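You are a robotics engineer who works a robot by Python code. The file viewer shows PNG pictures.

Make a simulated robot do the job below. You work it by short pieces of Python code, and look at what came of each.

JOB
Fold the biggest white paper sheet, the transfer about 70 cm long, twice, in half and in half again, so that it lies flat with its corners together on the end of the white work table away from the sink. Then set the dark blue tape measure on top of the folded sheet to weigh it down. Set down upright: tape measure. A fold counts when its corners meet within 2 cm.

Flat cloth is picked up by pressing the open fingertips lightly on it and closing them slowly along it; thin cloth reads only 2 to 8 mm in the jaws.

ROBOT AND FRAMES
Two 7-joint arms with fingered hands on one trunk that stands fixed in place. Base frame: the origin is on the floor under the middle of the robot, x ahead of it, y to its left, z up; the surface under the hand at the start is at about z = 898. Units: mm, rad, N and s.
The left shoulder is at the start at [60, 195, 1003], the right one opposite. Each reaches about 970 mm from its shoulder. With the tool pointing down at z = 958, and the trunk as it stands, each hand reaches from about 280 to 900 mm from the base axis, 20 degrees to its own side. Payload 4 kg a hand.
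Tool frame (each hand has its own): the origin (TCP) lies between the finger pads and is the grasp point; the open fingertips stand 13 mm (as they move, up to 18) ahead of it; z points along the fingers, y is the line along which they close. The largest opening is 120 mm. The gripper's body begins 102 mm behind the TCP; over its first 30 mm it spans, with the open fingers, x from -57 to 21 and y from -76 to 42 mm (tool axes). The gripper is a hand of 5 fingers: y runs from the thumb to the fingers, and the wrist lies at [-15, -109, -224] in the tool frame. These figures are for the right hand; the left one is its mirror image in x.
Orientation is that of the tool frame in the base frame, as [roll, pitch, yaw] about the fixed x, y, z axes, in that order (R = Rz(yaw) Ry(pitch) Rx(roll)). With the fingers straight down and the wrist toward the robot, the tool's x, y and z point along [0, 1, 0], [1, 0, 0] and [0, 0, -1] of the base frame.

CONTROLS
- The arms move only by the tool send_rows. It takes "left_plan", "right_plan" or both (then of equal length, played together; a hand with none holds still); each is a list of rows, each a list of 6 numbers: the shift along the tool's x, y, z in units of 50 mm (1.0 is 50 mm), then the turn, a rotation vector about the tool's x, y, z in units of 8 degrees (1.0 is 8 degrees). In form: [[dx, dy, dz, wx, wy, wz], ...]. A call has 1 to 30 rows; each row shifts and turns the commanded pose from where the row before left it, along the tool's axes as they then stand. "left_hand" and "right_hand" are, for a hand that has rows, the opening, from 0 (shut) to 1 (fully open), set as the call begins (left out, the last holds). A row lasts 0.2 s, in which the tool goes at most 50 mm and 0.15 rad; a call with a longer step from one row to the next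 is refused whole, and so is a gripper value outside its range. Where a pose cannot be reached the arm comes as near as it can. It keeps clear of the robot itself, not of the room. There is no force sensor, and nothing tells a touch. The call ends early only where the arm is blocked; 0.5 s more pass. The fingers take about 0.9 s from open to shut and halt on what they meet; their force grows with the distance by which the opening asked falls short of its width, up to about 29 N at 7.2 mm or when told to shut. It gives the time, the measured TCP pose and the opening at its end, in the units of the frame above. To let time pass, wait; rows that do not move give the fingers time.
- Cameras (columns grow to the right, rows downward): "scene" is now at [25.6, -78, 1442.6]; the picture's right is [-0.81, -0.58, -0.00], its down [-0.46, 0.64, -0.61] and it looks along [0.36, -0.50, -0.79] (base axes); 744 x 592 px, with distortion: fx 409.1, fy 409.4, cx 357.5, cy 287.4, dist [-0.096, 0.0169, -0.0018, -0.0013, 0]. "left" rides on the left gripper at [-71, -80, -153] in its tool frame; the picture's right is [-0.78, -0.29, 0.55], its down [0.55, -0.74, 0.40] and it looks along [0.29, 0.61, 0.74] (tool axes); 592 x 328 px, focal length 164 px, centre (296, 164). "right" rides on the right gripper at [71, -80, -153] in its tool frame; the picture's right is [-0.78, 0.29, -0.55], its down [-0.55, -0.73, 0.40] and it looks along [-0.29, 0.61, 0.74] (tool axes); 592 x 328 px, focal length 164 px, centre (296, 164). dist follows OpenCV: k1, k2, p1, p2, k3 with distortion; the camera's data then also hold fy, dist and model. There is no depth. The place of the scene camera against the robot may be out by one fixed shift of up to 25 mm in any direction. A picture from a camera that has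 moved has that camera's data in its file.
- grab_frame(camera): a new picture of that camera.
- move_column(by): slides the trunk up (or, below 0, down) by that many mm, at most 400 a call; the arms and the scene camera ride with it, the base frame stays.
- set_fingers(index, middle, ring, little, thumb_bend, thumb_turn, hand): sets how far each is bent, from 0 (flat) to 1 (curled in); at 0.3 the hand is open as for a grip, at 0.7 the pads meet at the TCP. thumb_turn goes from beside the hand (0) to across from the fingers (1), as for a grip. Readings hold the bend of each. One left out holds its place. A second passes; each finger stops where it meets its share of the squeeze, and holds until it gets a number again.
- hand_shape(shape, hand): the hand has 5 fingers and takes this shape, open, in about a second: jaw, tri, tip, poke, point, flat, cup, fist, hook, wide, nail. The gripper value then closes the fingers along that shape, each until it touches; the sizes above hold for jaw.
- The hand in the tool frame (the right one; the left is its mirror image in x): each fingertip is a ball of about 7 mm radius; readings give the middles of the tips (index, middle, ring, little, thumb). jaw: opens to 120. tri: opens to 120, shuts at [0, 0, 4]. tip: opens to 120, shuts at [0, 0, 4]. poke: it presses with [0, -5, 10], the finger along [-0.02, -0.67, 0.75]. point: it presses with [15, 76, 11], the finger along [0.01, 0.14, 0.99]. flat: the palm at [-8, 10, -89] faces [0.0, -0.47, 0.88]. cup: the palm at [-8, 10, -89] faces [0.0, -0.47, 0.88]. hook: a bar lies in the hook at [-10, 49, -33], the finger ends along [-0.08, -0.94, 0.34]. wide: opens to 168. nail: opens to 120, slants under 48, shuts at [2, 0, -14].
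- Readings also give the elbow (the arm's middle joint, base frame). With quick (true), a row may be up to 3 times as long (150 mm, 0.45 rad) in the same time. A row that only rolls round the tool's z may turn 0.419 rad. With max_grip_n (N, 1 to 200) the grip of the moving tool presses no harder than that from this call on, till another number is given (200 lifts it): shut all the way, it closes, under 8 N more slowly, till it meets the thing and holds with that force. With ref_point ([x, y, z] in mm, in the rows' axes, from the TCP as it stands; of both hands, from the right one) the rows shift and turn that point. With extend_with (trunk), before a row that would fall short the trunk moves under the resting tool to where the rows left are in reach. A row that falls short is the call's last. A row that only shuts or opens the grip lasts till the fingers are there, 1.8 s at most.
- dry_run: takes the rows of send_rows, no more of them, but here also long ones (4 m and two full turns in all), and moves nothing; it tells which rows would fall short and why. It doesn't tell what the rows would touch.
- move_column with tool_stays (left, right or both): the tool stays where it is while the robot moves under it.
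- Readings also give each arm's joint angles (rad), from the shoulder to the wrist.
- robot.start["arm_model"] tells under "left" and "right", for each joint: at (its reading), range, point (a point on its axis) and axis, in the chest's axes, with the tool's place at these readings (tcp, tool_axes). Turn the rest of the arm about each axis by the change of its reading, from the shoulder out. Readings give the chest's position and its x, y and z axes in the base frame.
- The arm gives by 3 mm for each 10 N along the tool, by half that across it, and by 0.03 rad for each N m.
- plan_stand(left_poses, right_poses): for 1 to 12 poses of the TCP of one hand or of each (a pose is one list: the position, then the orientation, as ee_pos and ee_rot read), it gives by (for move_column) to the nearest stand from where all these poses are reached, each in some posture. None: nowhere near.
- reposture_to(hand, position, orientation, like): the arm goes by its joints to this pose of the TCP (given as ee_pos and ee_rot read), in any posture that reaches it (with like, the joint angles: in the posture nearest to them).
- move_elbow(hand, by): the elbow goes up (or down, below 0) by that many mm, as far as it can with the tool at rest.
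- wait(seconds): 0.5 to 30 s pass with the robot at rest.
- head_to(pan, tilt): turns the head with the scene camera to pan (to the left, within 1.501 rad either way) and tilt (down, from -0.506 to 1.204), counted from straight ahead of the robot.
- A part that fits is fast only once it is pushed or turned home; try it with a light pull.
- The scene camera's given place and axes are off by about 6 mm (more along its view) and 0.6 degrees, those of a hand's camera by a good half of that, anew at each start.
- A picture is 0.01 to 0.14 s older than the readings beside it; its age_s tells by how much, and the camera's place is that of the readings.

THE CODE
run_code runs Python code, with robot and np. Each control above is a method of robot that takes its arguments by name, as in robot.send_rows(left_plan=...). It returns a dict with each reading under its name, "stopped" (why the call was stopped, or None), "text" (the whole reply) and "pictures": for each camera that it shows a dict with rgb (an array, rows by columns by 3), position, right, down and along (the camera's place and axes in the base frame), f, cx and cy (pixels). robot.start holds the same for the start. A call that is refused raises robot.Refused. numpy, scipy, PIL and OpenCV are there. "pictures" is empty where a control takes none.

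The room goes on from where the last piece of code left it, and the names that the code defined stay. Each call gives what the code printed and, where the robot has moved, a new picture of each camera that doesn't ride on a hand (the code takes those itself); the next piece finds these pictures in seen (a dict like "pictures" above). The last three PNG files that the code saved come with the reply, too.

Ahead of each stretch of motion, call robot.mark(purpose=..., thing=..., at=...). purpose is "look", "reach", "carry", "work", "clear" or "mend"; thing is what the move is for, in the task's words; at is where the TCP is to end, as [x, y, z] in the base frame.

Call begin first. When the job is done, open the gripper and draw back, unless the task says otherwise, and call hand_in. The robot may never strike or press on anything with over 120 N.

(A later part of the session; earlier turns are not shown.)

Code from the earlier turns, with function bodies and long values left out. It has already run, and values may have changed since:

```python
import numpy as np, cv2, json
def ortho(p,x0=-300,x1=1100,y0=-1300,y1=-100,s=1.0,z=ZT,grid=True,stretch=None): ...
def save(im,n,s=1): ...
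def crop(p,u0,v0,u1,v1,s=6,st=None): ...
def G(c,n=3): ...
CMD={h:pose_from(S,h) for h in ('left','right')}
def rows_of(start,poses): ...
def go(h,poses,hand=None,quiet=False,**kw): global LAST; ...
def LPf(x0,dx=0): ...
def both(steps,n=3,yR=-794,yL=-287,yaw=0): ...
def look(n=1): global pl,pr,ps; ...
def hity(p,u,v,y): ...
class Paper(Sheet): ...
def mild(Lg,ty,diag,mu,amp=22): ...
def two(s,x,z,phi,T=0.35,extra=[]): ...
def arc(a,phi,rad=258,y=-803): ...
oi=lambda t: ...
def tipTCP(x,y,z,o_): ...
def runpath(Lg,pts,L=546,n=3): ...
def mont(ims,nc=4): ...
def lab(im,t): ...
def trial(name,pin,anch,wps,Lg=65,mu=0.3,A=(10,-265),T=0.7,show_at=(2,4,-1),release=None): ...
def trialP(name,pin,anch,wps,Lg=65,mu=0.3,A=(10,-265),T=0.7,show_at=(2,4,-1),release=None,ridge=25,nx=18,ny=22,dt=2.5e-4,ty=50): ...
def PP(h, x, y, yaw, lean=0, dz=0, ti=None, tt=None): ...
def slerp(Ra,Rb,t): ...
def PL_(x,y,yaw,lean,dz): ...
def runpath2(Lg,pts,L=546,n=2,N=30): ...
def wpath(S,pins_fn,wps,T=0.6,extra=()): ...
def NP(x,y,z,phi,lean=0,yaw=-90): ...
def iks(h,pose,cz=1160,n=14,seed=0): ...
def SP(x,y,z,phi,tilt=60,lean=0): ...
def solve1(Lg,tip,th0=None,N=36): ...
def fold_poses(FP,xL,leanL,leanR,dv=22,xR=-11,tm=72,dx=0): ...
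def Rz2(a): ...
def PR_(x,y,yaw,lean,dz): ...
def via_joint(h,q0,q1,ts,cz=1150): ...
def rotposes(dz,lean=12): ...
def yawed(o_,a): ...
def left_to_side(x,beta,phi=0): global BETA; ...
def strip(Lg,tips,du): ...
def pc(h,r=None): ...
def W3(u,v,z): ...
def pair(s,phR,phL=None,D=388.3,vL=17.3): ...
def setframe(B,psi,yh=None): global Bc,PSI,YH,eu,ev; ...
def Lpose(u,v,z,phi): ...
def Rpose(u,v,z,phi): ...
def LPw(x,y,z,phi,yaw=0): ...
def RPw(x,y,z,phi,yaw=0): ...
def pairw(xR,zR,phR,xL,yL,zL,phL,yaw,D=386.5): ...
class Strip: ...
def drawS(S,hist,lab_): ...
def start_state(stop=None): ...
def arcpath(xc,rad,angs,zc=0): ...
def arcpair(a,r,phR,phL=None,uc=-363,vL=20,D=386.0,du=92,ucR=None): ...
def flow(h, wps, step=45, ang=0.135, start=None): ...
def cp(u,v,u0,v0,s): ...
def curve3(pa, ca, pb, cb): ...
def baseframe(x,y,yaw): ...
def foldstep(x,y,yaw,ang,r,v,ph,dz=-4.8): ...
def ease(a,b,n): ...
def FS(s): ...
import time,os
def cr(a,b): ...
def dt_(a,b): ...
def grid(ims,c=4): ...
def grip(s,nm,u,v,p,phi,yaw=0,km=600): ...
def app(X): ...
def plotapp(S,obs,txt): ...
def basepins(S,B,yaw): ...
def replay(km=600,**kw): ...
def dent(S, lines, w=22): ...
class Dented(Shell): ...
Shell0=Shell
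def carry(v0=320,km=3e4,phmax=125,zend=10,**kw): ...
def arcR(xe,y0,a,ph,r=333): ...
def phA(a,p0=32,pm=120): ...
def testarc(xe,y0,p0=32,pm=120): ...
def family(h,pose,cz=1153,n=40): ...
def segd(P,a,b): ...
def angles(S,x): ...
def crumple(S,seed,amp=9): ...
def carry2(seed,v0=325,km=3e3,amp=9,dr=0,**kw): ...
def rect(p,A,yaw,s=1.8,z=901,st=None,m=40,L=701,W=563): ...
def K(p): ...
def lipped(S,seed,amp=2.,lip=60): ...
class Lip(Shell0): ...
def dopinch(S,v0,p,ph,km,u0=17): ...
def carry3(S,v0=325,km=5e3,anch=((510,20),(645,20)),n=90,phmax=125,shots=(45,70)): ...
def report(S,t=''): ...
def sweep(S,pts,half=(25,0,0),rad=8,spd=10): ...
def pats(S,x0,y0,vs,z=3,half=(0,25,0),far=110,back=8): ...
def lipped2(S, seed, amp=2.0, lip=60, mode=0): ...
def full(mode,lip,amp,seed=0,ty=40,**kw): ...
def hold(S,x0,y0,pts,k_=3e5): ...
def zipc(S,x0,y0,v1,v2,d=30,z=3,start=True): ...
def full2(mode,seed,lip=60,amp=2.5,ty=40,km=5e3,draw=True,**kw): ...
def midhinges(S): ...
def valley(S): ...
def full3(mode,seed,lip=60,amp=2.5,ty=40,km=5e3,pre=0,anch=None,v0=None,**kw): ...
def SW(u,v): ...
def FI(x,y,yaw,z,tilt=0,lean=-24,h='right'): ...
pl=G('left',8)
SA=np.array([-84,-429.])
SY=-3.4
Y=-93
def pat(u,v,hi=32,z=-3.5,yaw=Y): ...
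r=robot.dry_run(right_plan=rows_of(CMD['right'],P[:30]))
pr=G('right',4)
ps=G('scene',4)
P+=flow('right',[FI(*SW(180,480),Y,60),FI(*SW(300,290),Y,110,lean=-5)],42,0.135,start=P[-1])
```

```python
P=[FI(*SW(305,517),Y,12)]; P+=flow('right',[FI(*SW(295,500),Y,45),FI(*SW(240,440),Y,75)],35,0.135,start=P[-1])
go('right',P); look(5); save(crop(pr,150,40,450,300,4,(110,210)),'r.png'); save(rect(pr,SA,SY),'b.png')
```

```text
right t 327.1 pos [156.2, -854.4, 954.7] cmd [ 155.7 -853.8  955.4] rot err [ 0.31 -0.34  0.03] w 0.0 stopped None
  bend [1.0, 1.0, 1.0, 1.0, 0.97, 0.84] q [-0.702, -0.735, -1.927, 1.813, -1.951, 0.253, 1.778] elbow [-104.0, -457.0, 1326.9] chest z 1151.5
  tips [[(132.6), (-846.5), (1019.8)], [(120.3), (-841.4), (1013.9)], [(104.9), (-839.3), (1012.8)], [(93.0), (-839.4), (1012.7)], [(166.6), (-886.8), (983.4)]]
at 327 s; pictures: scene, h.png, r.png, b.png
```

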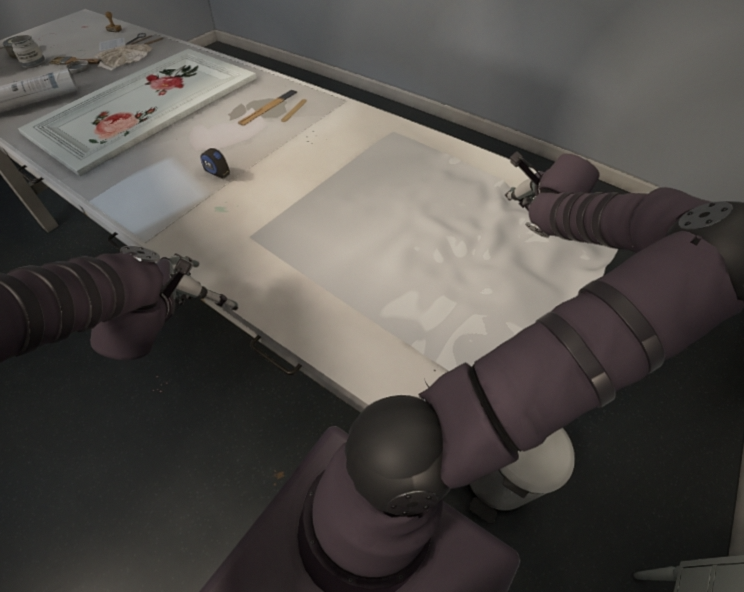

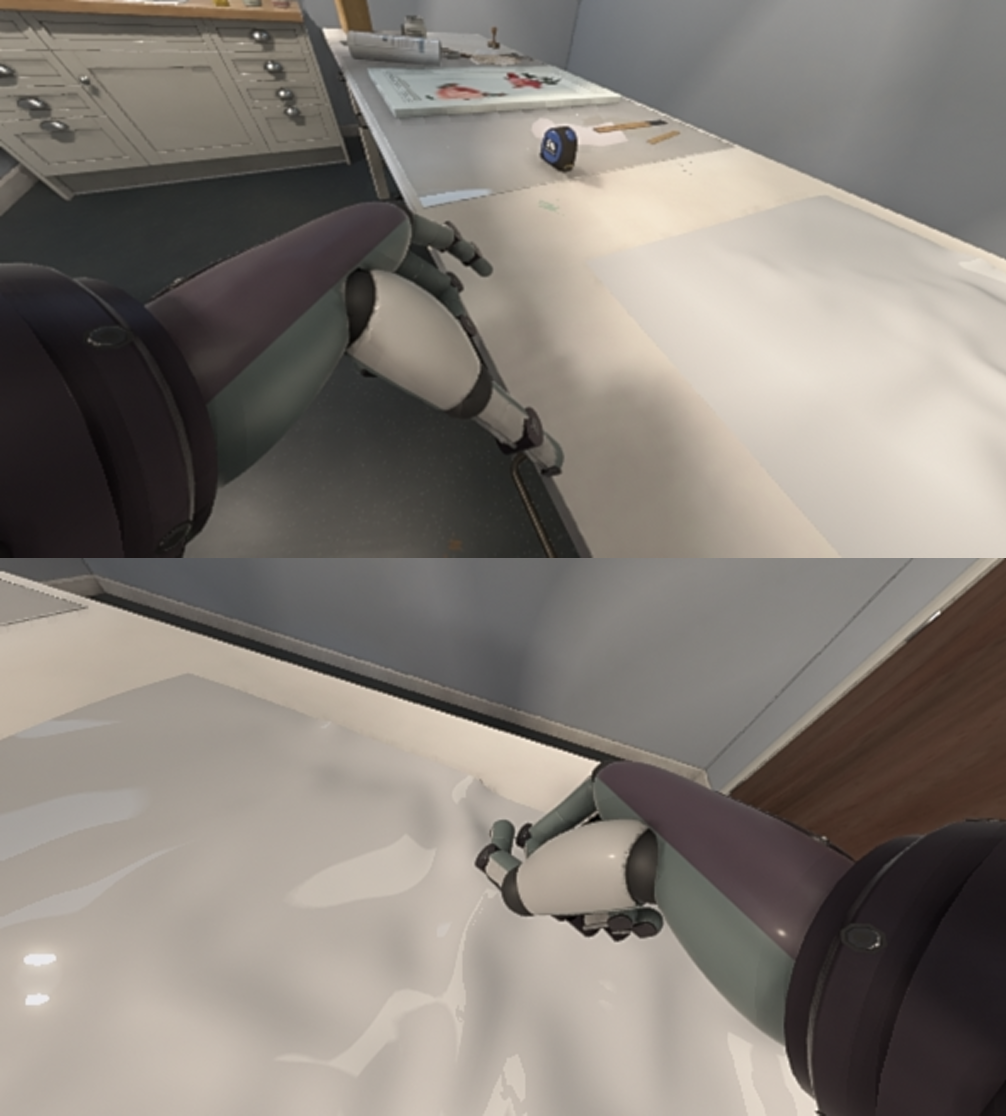

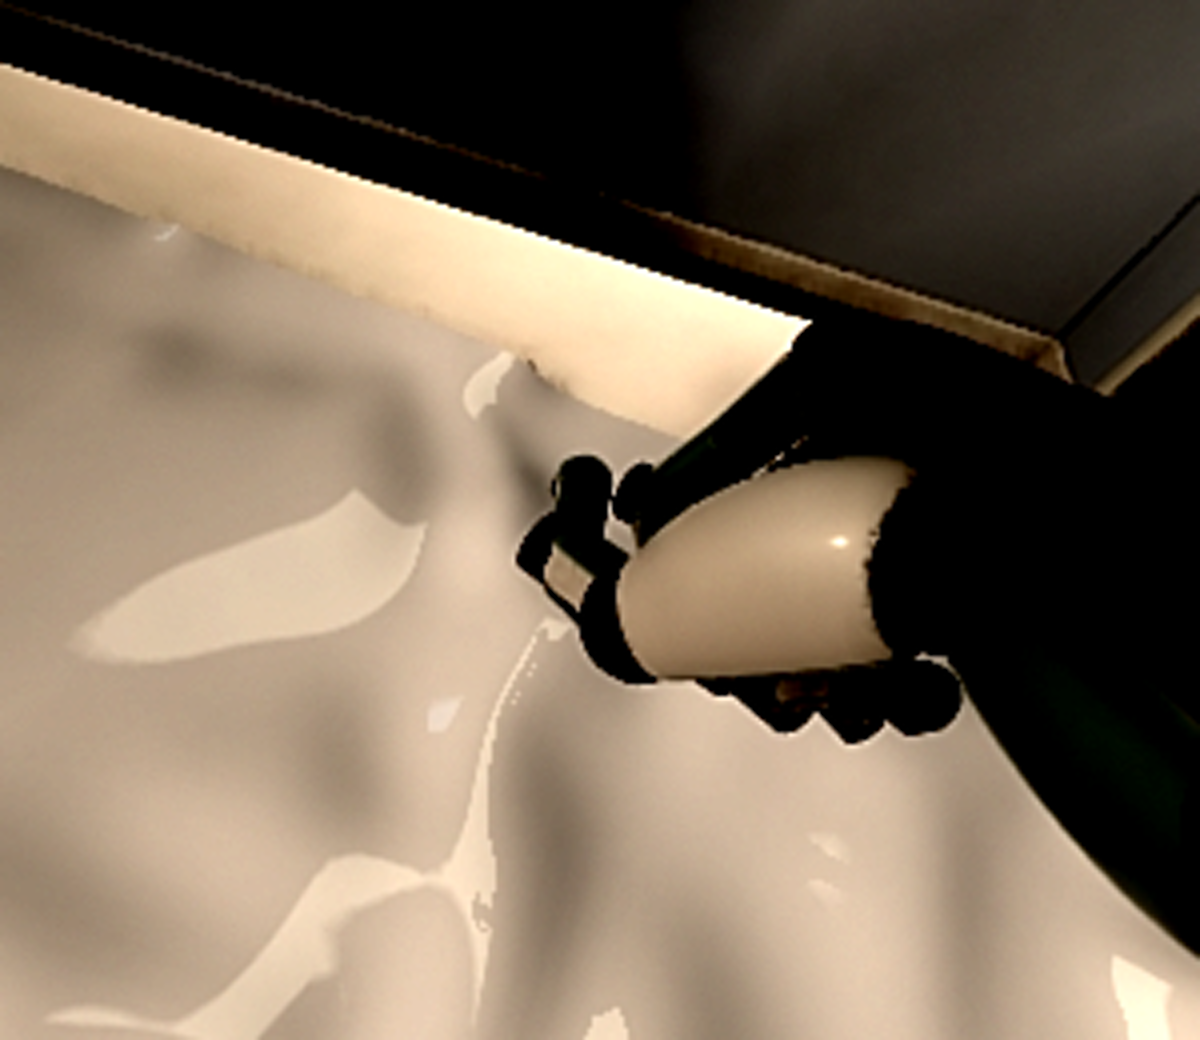

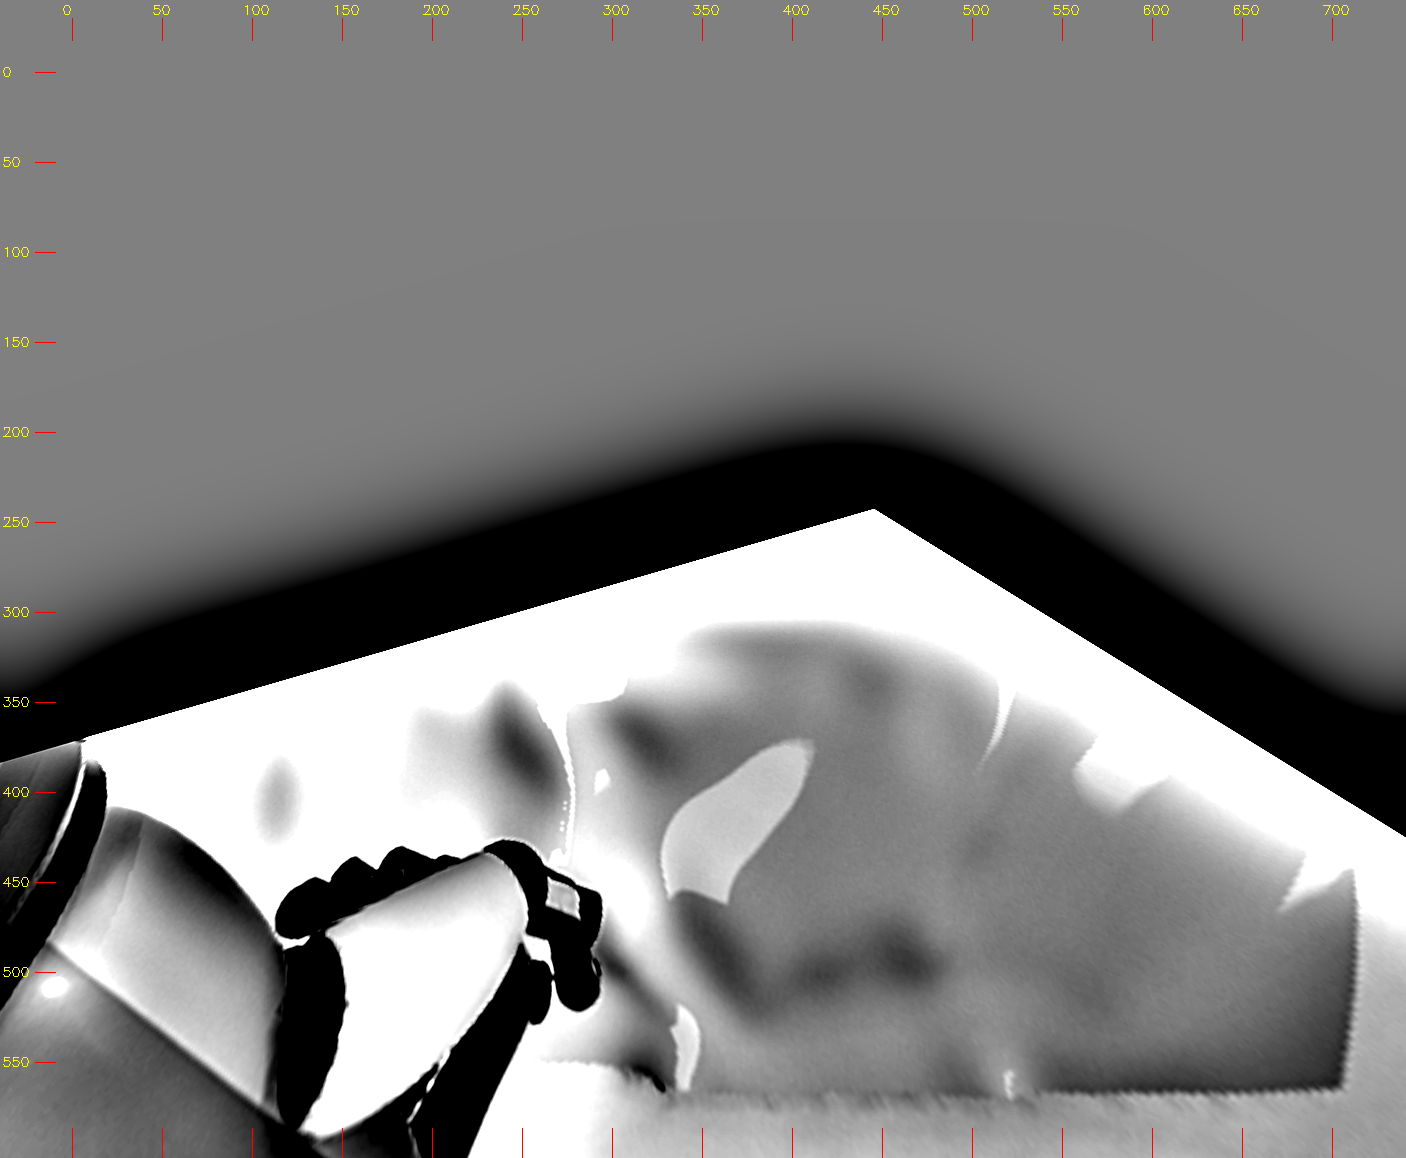

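```python
LAST=robot.set_fingers(thumb_bend=0.3,thumb_turn=0.1,hand='right'); print(LAST['right_fingertips'],LAST['right_bend'])
P=flow('right',[FI(*SW(185,505),Y,40)],40)+[FI(*SW(178,512),Y,z) for z in (18,5,-3)]
go('right',P)
go('right',[FI(*SW(178+100*s,512+4*s),Y,-3) for s in ease(0,1,6)])
look(4); save(ortho(ps,-250,800,-1150,-230,1.0,stretch=(70,200)),'o.png')
```

```text
[[4.1, -7.9, -70.0], [-9.7, -11.5, -68.8], [-24.3, -12.8, -74.0], [-35.3, -12.1, -78.7], [32.8, 4.2, -4.6]] [1.0, 1.0, 1.0, 1.0, 0.82, 0.8]
right t 330.4 pos [89.3, -920.6, 881.4] cmd [  89.5 -922.   877.4] rot err [0.55 0.64 0.5 ] w 72.7 stopped None
  bend [1.0, 1.0, 1.0, 1.0, 0.43, 0.72] q [-0.871, -0.941, -2.049, 1.464, -1.426, 0.227, 1.115] elbow [-103.8, -494.2, 1250.3] chest z 1153.1
  tips [[(64.3), (-912.1), (946.8)], [(52.5), (-907.7), (940.0)], [(37.1), (-906.2), (939.6)], [(25.1), (-905.6), (938.4)], [(137.4), (-881.4), (906.1)]]
right t 332.2 pos [188.9, -932.8, 880.9] cmd [ 189.1 -931.9  877.4] rot err [ 0.04 -0.68 -0.02] w 81.3 stopped None
  bend [1.0, 1.0, 1.0, 1.0, 0.38, 0.69] q [-1.049, -0.96, -2.091, 1.422, -1.78, 0.311, 1.503] elbow [-61.9, -517.9, 1235.0] chest z 1151.2
  tips [[(165.4), (-923.7), (946.8)], [(153.4), (-919.5), (940.2)], [(138.0), (-918.0), (940.1)], [(126.0), (-917.5), (939.2)], [(242.1), (-874.7), (911.8)]]
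at 332 s; pictures: scene, h.png, o.png
```

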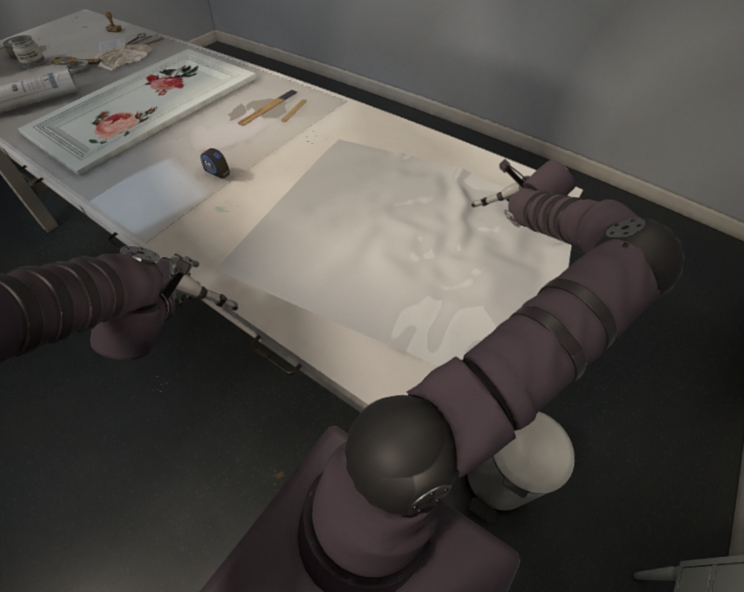

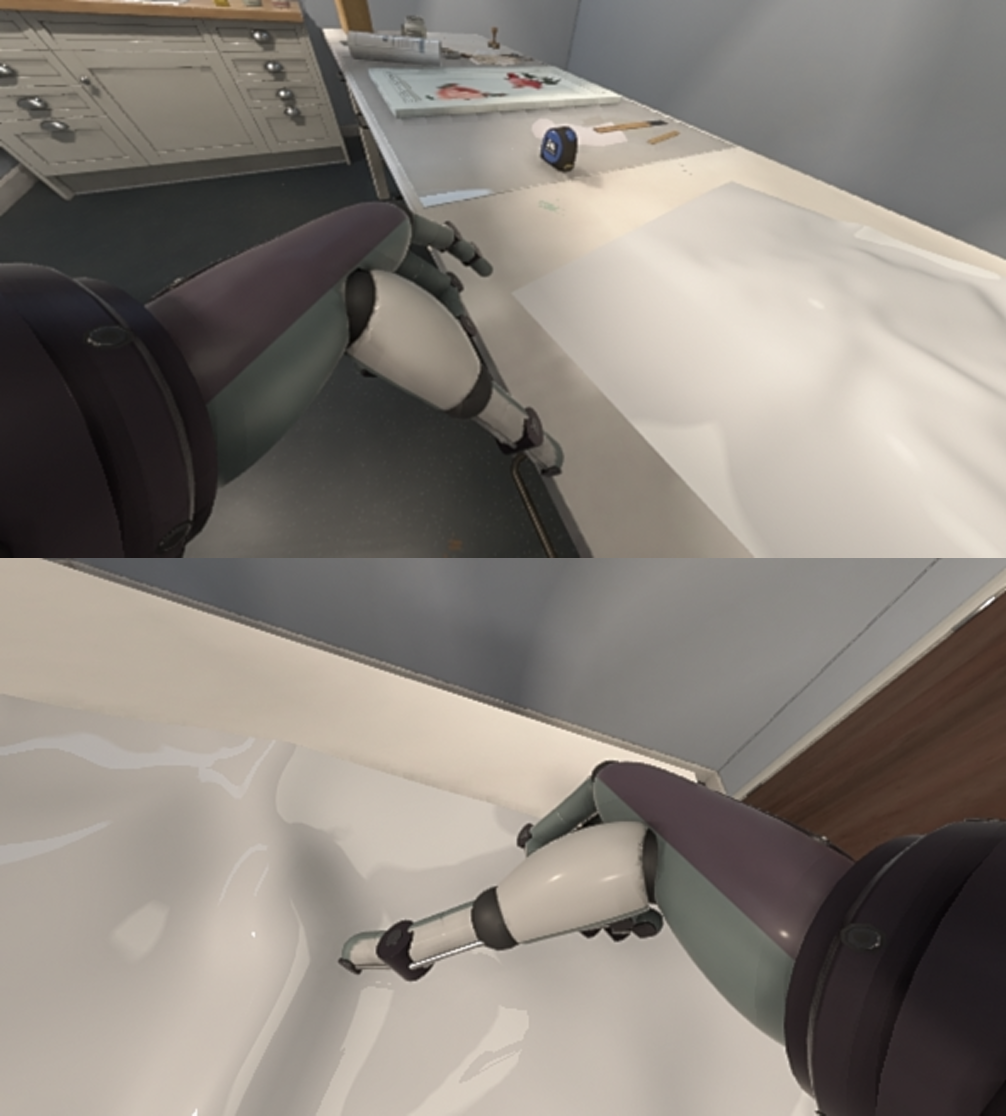

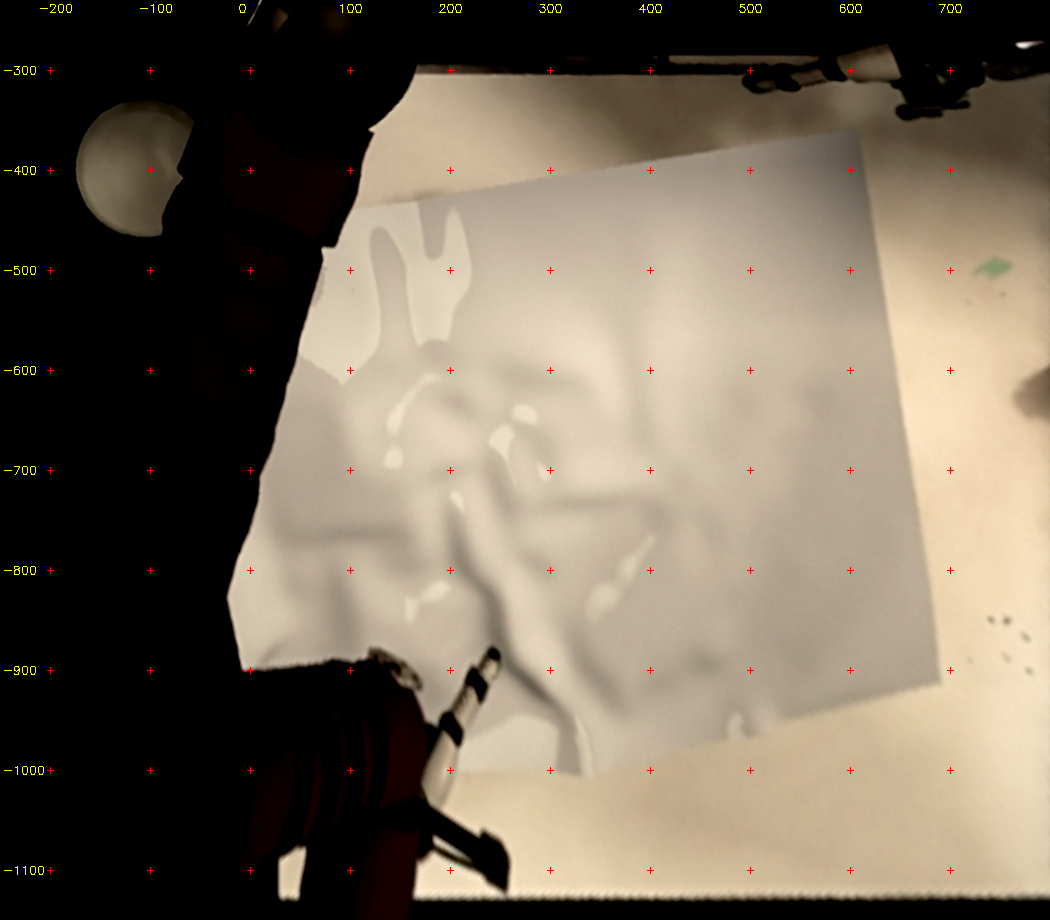

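```python
p0,R0r=CMD['right']
go('right',[(p0+[0,0,10],R0r),(p0+[-5,0,35],R0r),(p0+[-15,0,55],R0r)])
ps=G('scene',8); pr=G('right',4); pl=G('left',4)
save(rect(ps,(-86,-466),8.7),'a.png'); save(rect(pl,(-86,-466),8.7),'b.png'); print(LAST['right_fingertips'])
```

```text
right t 333.4 pos [175.0, -932.7, 931.5] cmd [ 174.1 -931.9  932.4] rot err [ 0.29 -0.34  0.19] w 84.0 stopped None
  bend [1.0, 1.0, 1.0, 1.0, 0.35, 0.66] q [-0.979, -0.874, -2.0, 1.457, -1.548, 0.356, 1.311] elbow [-67.4, -503.9, 1266.3] chest z 1151.2
  tips [[(151.1), (-923.9), (997.3)], [(139.1), (-919.6), (990.7)], [(123.8), (-917.1), (989.2)], [(111.8), (-917.6), (989.5)], [(230.1), (-869.7), (966.8)]]
[[4.1, -7.9, -70.0], [-9.7, -11.5, -68.8], [-24.5, -13.2, -73.6], [-35.3, -12.1, -78.7], [61.3, -66.1, -11.2]]
at 333 s; pictures: scene, a.png, b.png
```

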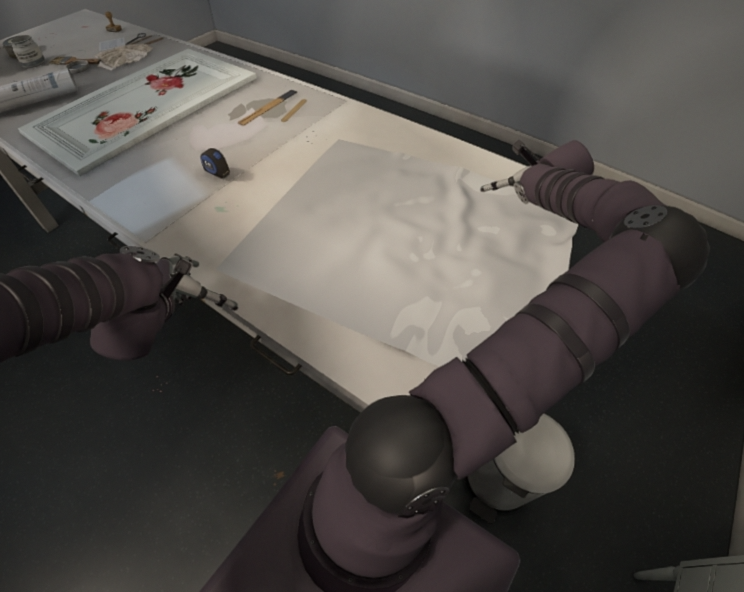

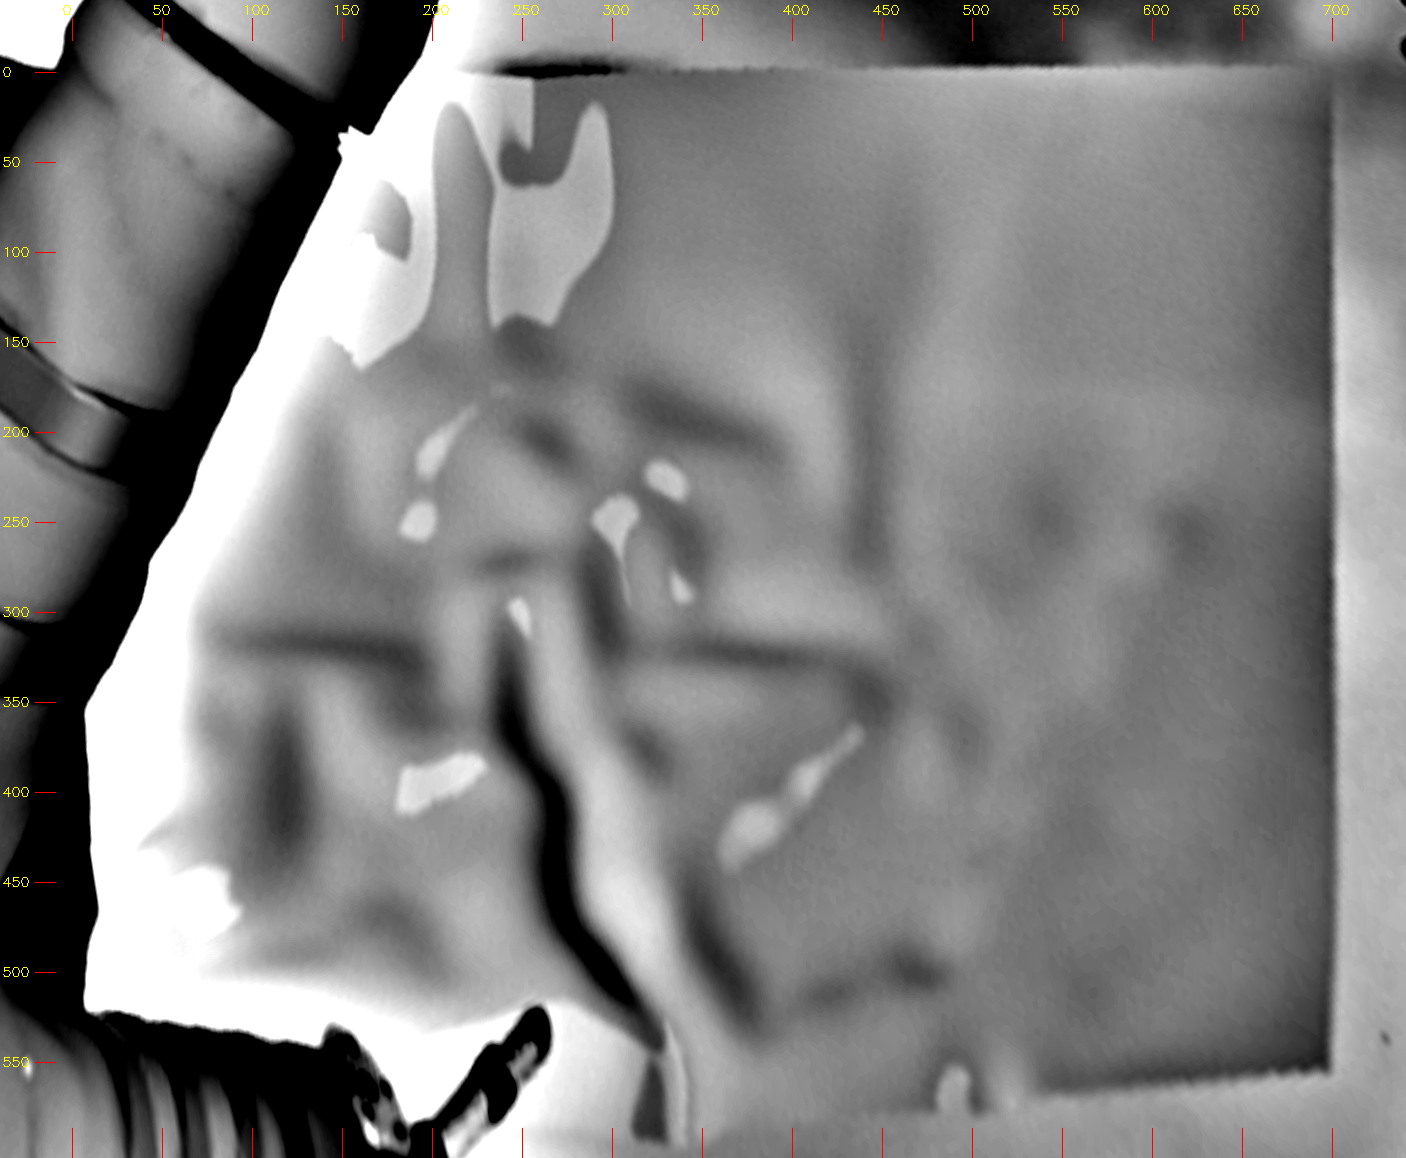

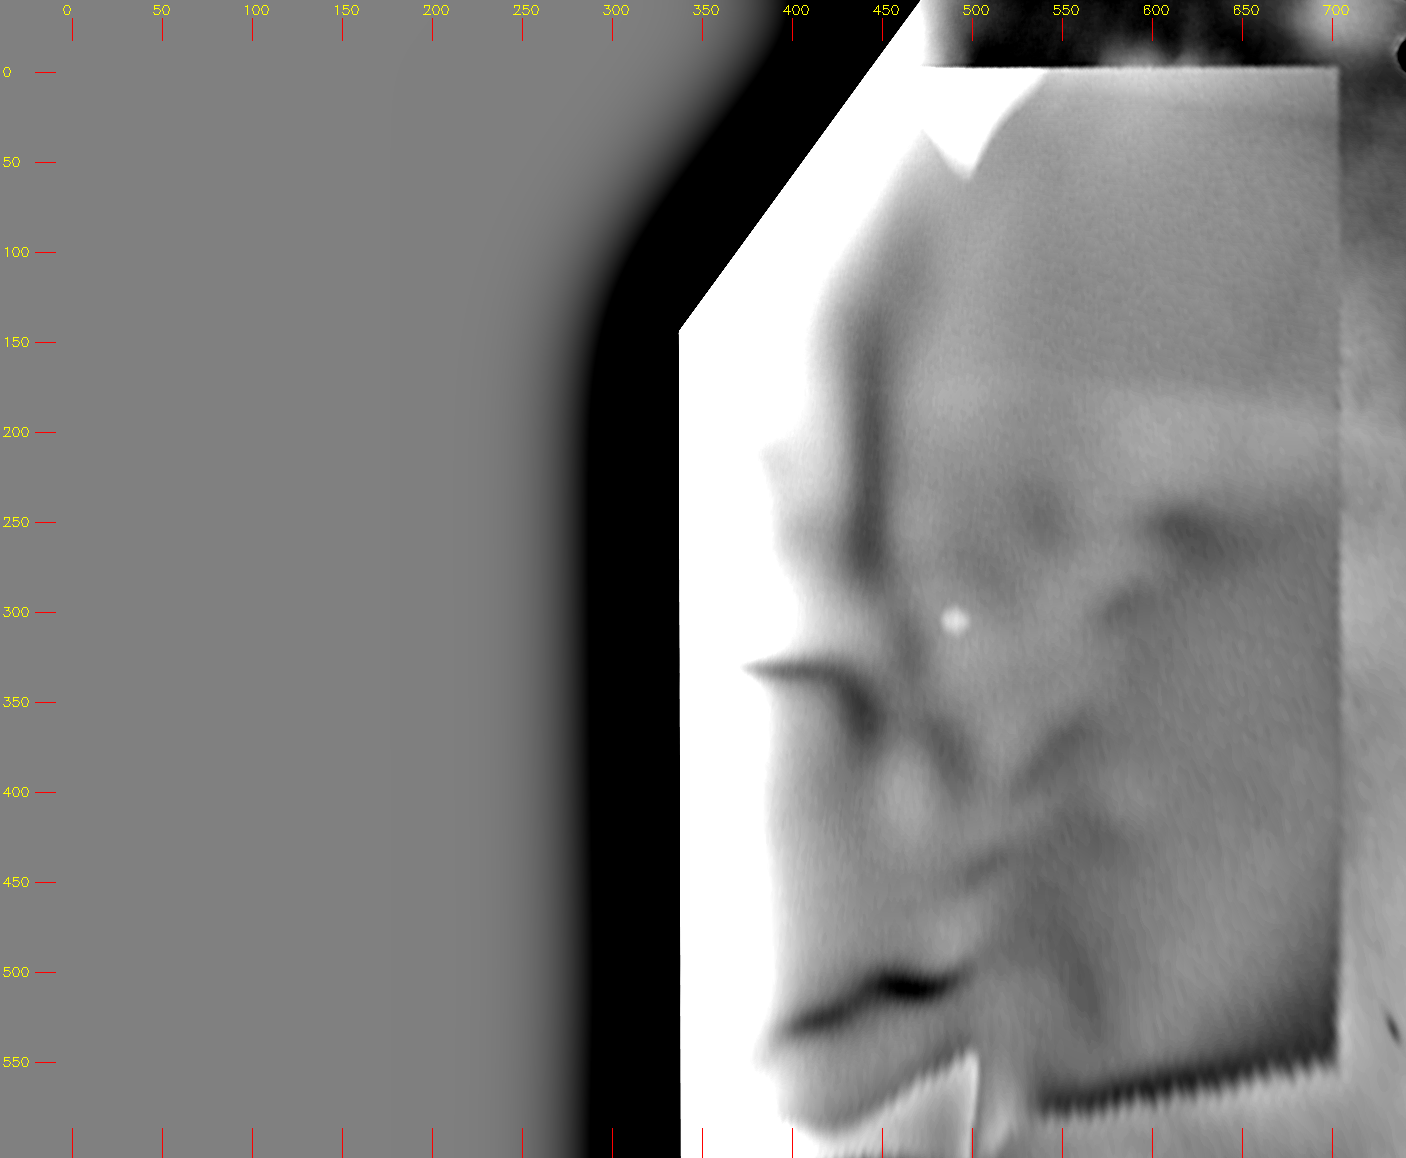

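```python
SA=np.array([-86,-466.]); SY=8.7; Y=-81
def pats_at(pts,yaw,z=-3,hi=30,**kw):
    P=[]; cur=CMD['right']
    for i,c in enumerate(pts):
        P+=flow('right',[FI(*c,yaw,hi,**kw)],45,0.135,start=cur)+[FI(*c,yaw,zz,**kw) for zz in (10,0,z,z,14)]; cur=P[-1]
    return P
P=pats_at([SW(*a) for a in [(262,345),(280,410),(300,475),(330,540)]],Y)
P+=flow('right',[FI(*SW(300,540),Y,50),FI(*SW(180,470),Y,75)],45,0.135,start=P[-1])
r=robot.dry_run(right_plan=rows_of(CMD['right'],P[:30])); print(len(P),r['text'][:100])
if 'every row' in r['text']:
    robot.mark(purpose='mend',thing='paper sheet: pat the ridge flat',at=[float(v) for v in FI(*SW(330,540),Y,0)[0]])
    go('right',P); ps=G('scene',6); pr=G('right',3); pl=G('left',3); save(rect(ps,SA,SY),'a.png'); save(ortho(ps,-250,800,-1150,-230,1.0,stretch=(70,200)),'o.png')
```

```text
36 every row is in reach
right fingertips at the last pose, as now bent (base frame): [[315.0, -912.0, 
right t 341.9 pos [182.8, -868.4, 954.9] cmd [ 182.7 -869.9  955.4] rot err [ 0.34 -0.16  0.21] w 95.9 stopped None
  bend [1.0, 1.0, 1.0, 1.0, 0.36, 0.35] q [-0.815, -0.799, -1.866, 1.651, -1.302, 0.3, 0.969] elbow [-93.7, -479.4, 1307.4] chest z 1154.7
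  tips [[(157.4), (-864.9), (1020.6)], [(144.8), (-863.1), (1014.0)], [(130.8), (-863.5), (1012.7)], [(117.7), (-866.8), (1012.7)], [(249.2), (-803.6), (1036.7)]]
at 342 s; pictures: scene, a.png, o.png
```

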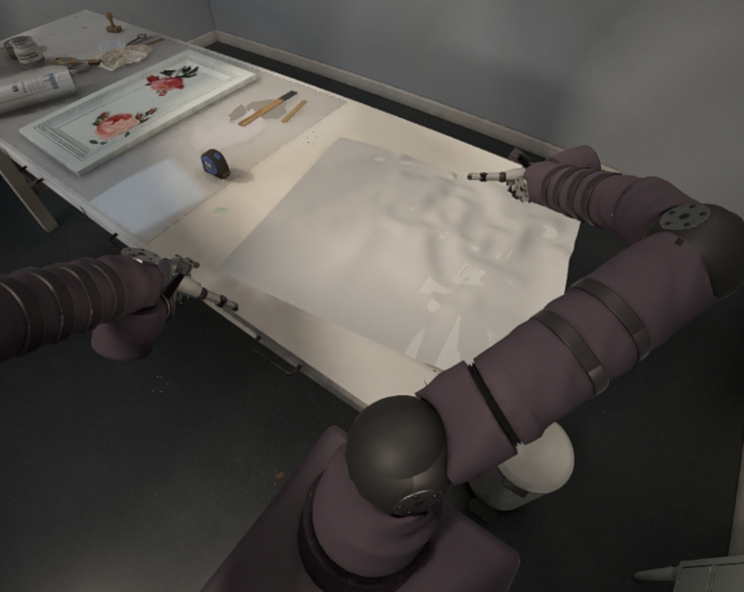

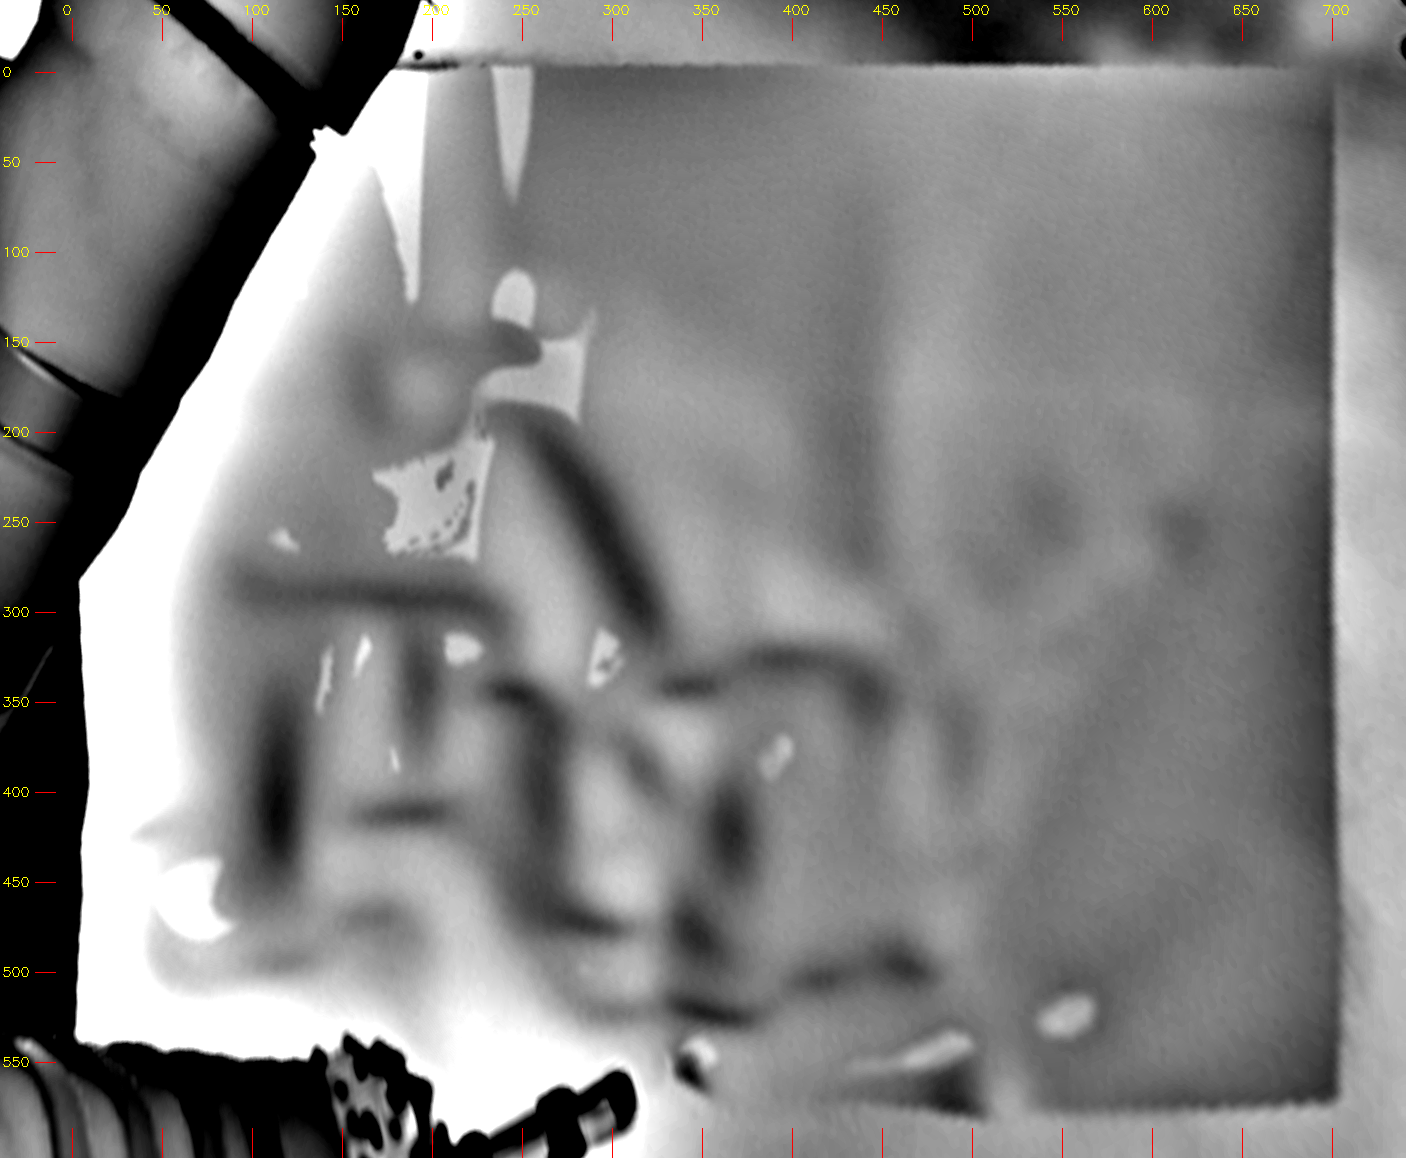

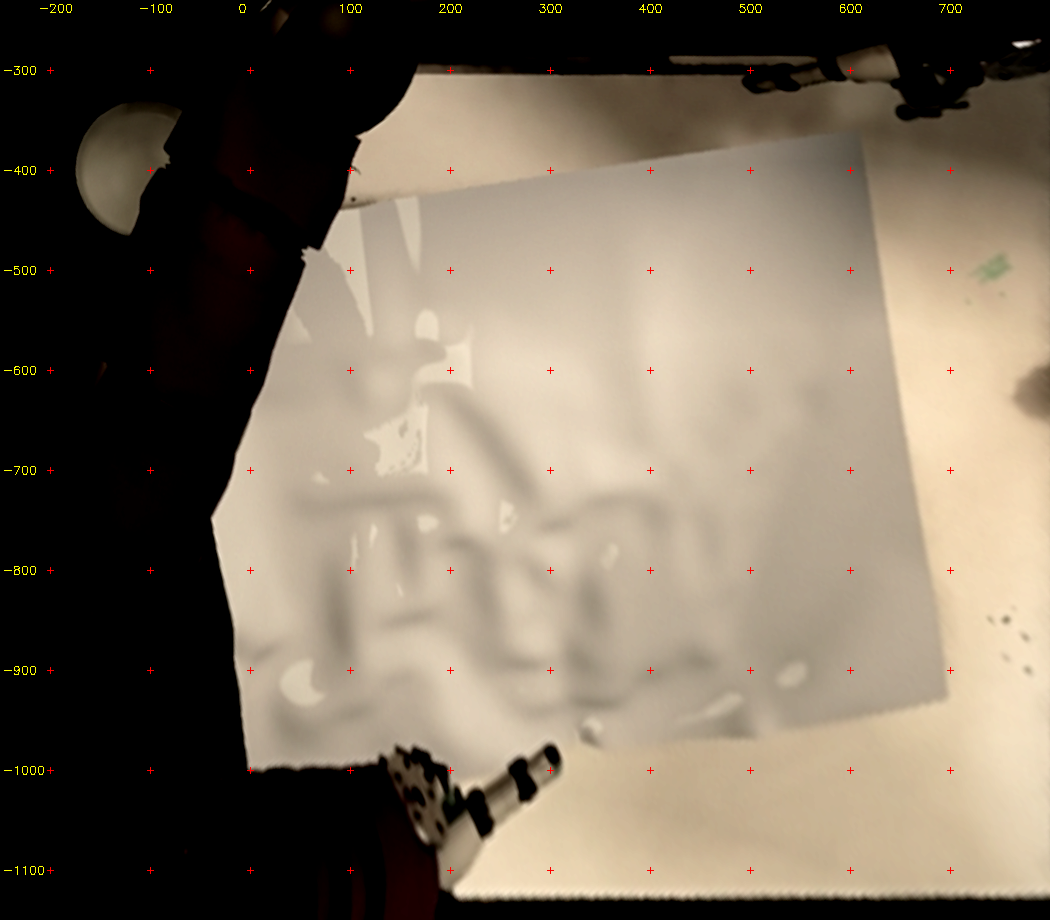

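```python
def dents(S,seed,amp,mode):
    rng=np.random.default_rng(seed); u,v=S.uv.T; a_,b_={0:(u,v),1:(701-v,u),2:(v,563-u),3:(701-u,563-v)}[mode]
    w=np.clip((b_-150-np.clip(a_-300,0,200)*0.8)/150,0,1)*np.clip(np.minimum(a_-20,540-a_)/90,0,1)
    z=cv2.GaussianBlur(rng.normal(0,1,(S.nu,S.nv)),(0,0),0.55).ravel(); z*=amp/z.std(); S.t0=angles(S,np.c_[u,-v,z*w])
    for k in range(15): S.step()
def full4(mode,seed,amp=3,ty=20,km=5e3,Lg=140,anch=None,v0=None,**kw):
    if mode in(0,3): S=Shell0(A=(0,-310),Lg=Lg,ty=ty,mu=0.3,**kw); v0=v0 or 325
    else: S=Shell0(A=(100,-260),Lg=Lg,ty=ty,mu=0.3,L=563,W=701,nu=17,nv=21,**kw); v0=v0 or 350
    L=S.L; S.pin('a0',L-190,20); S.pin('a1',L-55,20); S.kc*=5; dents(S,seed,amp,mode)
    i_,x0,y0=carry3(S,v0,km=km,n=70,anch=anch or ((L-190,20),(L-55,20)),shots=())
    del S.pins['a0']; hold(S,x0,y0,[(L-30,90),(L-30,225)]); del S.pins['a1'],S.pins['R'],S.pins['Rm']
    for k in range(8): S.step()
    ims=[i_[-1]]; f=zipc(S,x0,y0,25,S.W+10); S.pins={}
    for k in range(20): S.step()
    ims.append(S.draw('free %s'%((mode,seed,kw),))); report(S,'%s F%s'%((mode,seed),f)); return S,ims
t0=time.time(); ims=[]
for mode in (0,1,2):
    for seed,dg in ((1,0),(2,2),(3,1),(4,2)):
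        S,i_=full4(mode,seed,sm=3,diag=dg); ims+=[cv2.resize(i,None,fx=0.7,fy=0.7,interpolation=cv2.INTER_AREA) for i in i_]
save(grid(ims,6),'m.png'); print(time.time()-t0)
```

```text
carried [[699.0, -308.0, -0.0], [701.0, -307.0, -0.0], [721.0, -870.0, -0.0], [691.0, -870.0, 2.0]] anchor 0.28
  (0, 1) F[12.1  6.6] A-B [2.0, 8.0, 8.0] D-C [1.0, 24.0, 109.0] top 163.0
 carried [[696.0, -309.0, -0.0], [701.0, -310.0, -0.0], [705.0, -873.0, 0.0], [702.0, -872.0, 9.0]] anchor 0.13
  (0, 2) F[0.8 2.6] A-B [-2.0, 1.0, 0.0] D-C [0.0, 1.0, -0.0] top 14.0
 carried [[693.0, -312.0, -0.0], [701.0, -306.0, -0.0], [715.0, -869.0, 0.0], [697.0, -875.0, 2.0]] anchor 0.05
  (0, 3) F[18.7  6. ] A-B [11.0, -6.0, 25.0] D-C [27.0, 18.0, 25.0] top 109.0
 carried [[690.0, -310.0, -0.0], [701.0, -306.0, -0.0], [718.0, -869.0, 0.0], [698.0, -872.0, 15.0]] anchor 0.17
  (0, 4) F[7.7 8.5] A-B [-4.0, 2.0, 8.0] D-C [-24.0, 51.0, 167.0] top 177.0
 carried [[648.0, -259.0, -0.0], [663.0, -254.0, -0.0], [701.0, -954.0, 0.0], [656.0, -960.0, -0.0]] anchor 0.35
  (1, 1) F[5.2 1.8] A-B [-2.0, -6.0, 0.0] D-C [-54.0, -14.0, -2.0] top 92.0
 carried [[657.0, -261.0, -0.0], [663.0, -257.0, -0.0], [681.0, -957.0, -0.0], [656.0, -962.0, 23.0]] anchor 0.12
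  (1, 2) F[6.2 2.2] A-B [0.0, -3.0, -0.0] D-C [-29.0, -7.0, -8.0] top 83.0
 carried [[660.0, -262.0, -0.0], [663.0, -259.0, -0.0], [666.0, -958.0, -0.0], [656.0, -963.0, -0.0]] anchor 0.09
  (1, 3) F[1.2 3. ] A-B [-2.0, 0.0, 0.0] D-C [-2.0, -1.0, 0.0] top 13.0
 carried [[654.0, -259.0, -0.0], [663.0, -259.0, -0.0], [671.0, -959.0, 0.0], [660.0, -960.0, 10.0]] anchor 0.08
  (1, 4) F[7.9 5.2] A-B [-6.0, 6.0, 11.0] D-C [5.0, 30.0, 94.0] top 112.0
 carried [[656.0, -258.0, 3.0], [663.0, -260.0, -0.0], [672.0, -961.0, -0.0], [672.0, -957.0, -0.0]] anchor 0.25
  (2, 1) F[0.9 2.2] A-B [-1.0, 0.0, 3.0] D-C [1.0, 1.0, 0.0] top 12.0
 carried [[643.0, -260.0, 4.0], [663.0, -255.0, -0.0], [694.0, -956.0, -0.0], [669.0, -958.0, -0.0]] anchor 0.29
  (2, 2) F[7.8 7.1] A-B [-7.0, -2.0, 19.0] D-C [-1.0, 2.0, 0.0] top 32.0
 carried [[653.0, -264.0, -0.0], [662.0, -255.0, -0.0], [684.0, -955.0, -0.0], [661.0, -963.0, -0.0]] anchor 0.11
  (2, 3) F[36.9 10.3] A-B [-4.0, -8.0, -4.0] D-C [75.0, 47.0, 0.0] top 80.0
 carried [[650.0, -261.0, -0.0], [663.0, -257.0, -0.0], [681.0, -958.0, -0.0], [663.0, -960.0, -0.0]] anchor 0.15
  (2, 4) F[3.6 6. ] A-B [-2.0, -2.0, 0.0] D-C [-2.0, 1.0, 0.0] top 17.0
181.1038691997528
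at 342 s; pictures: m.png
```

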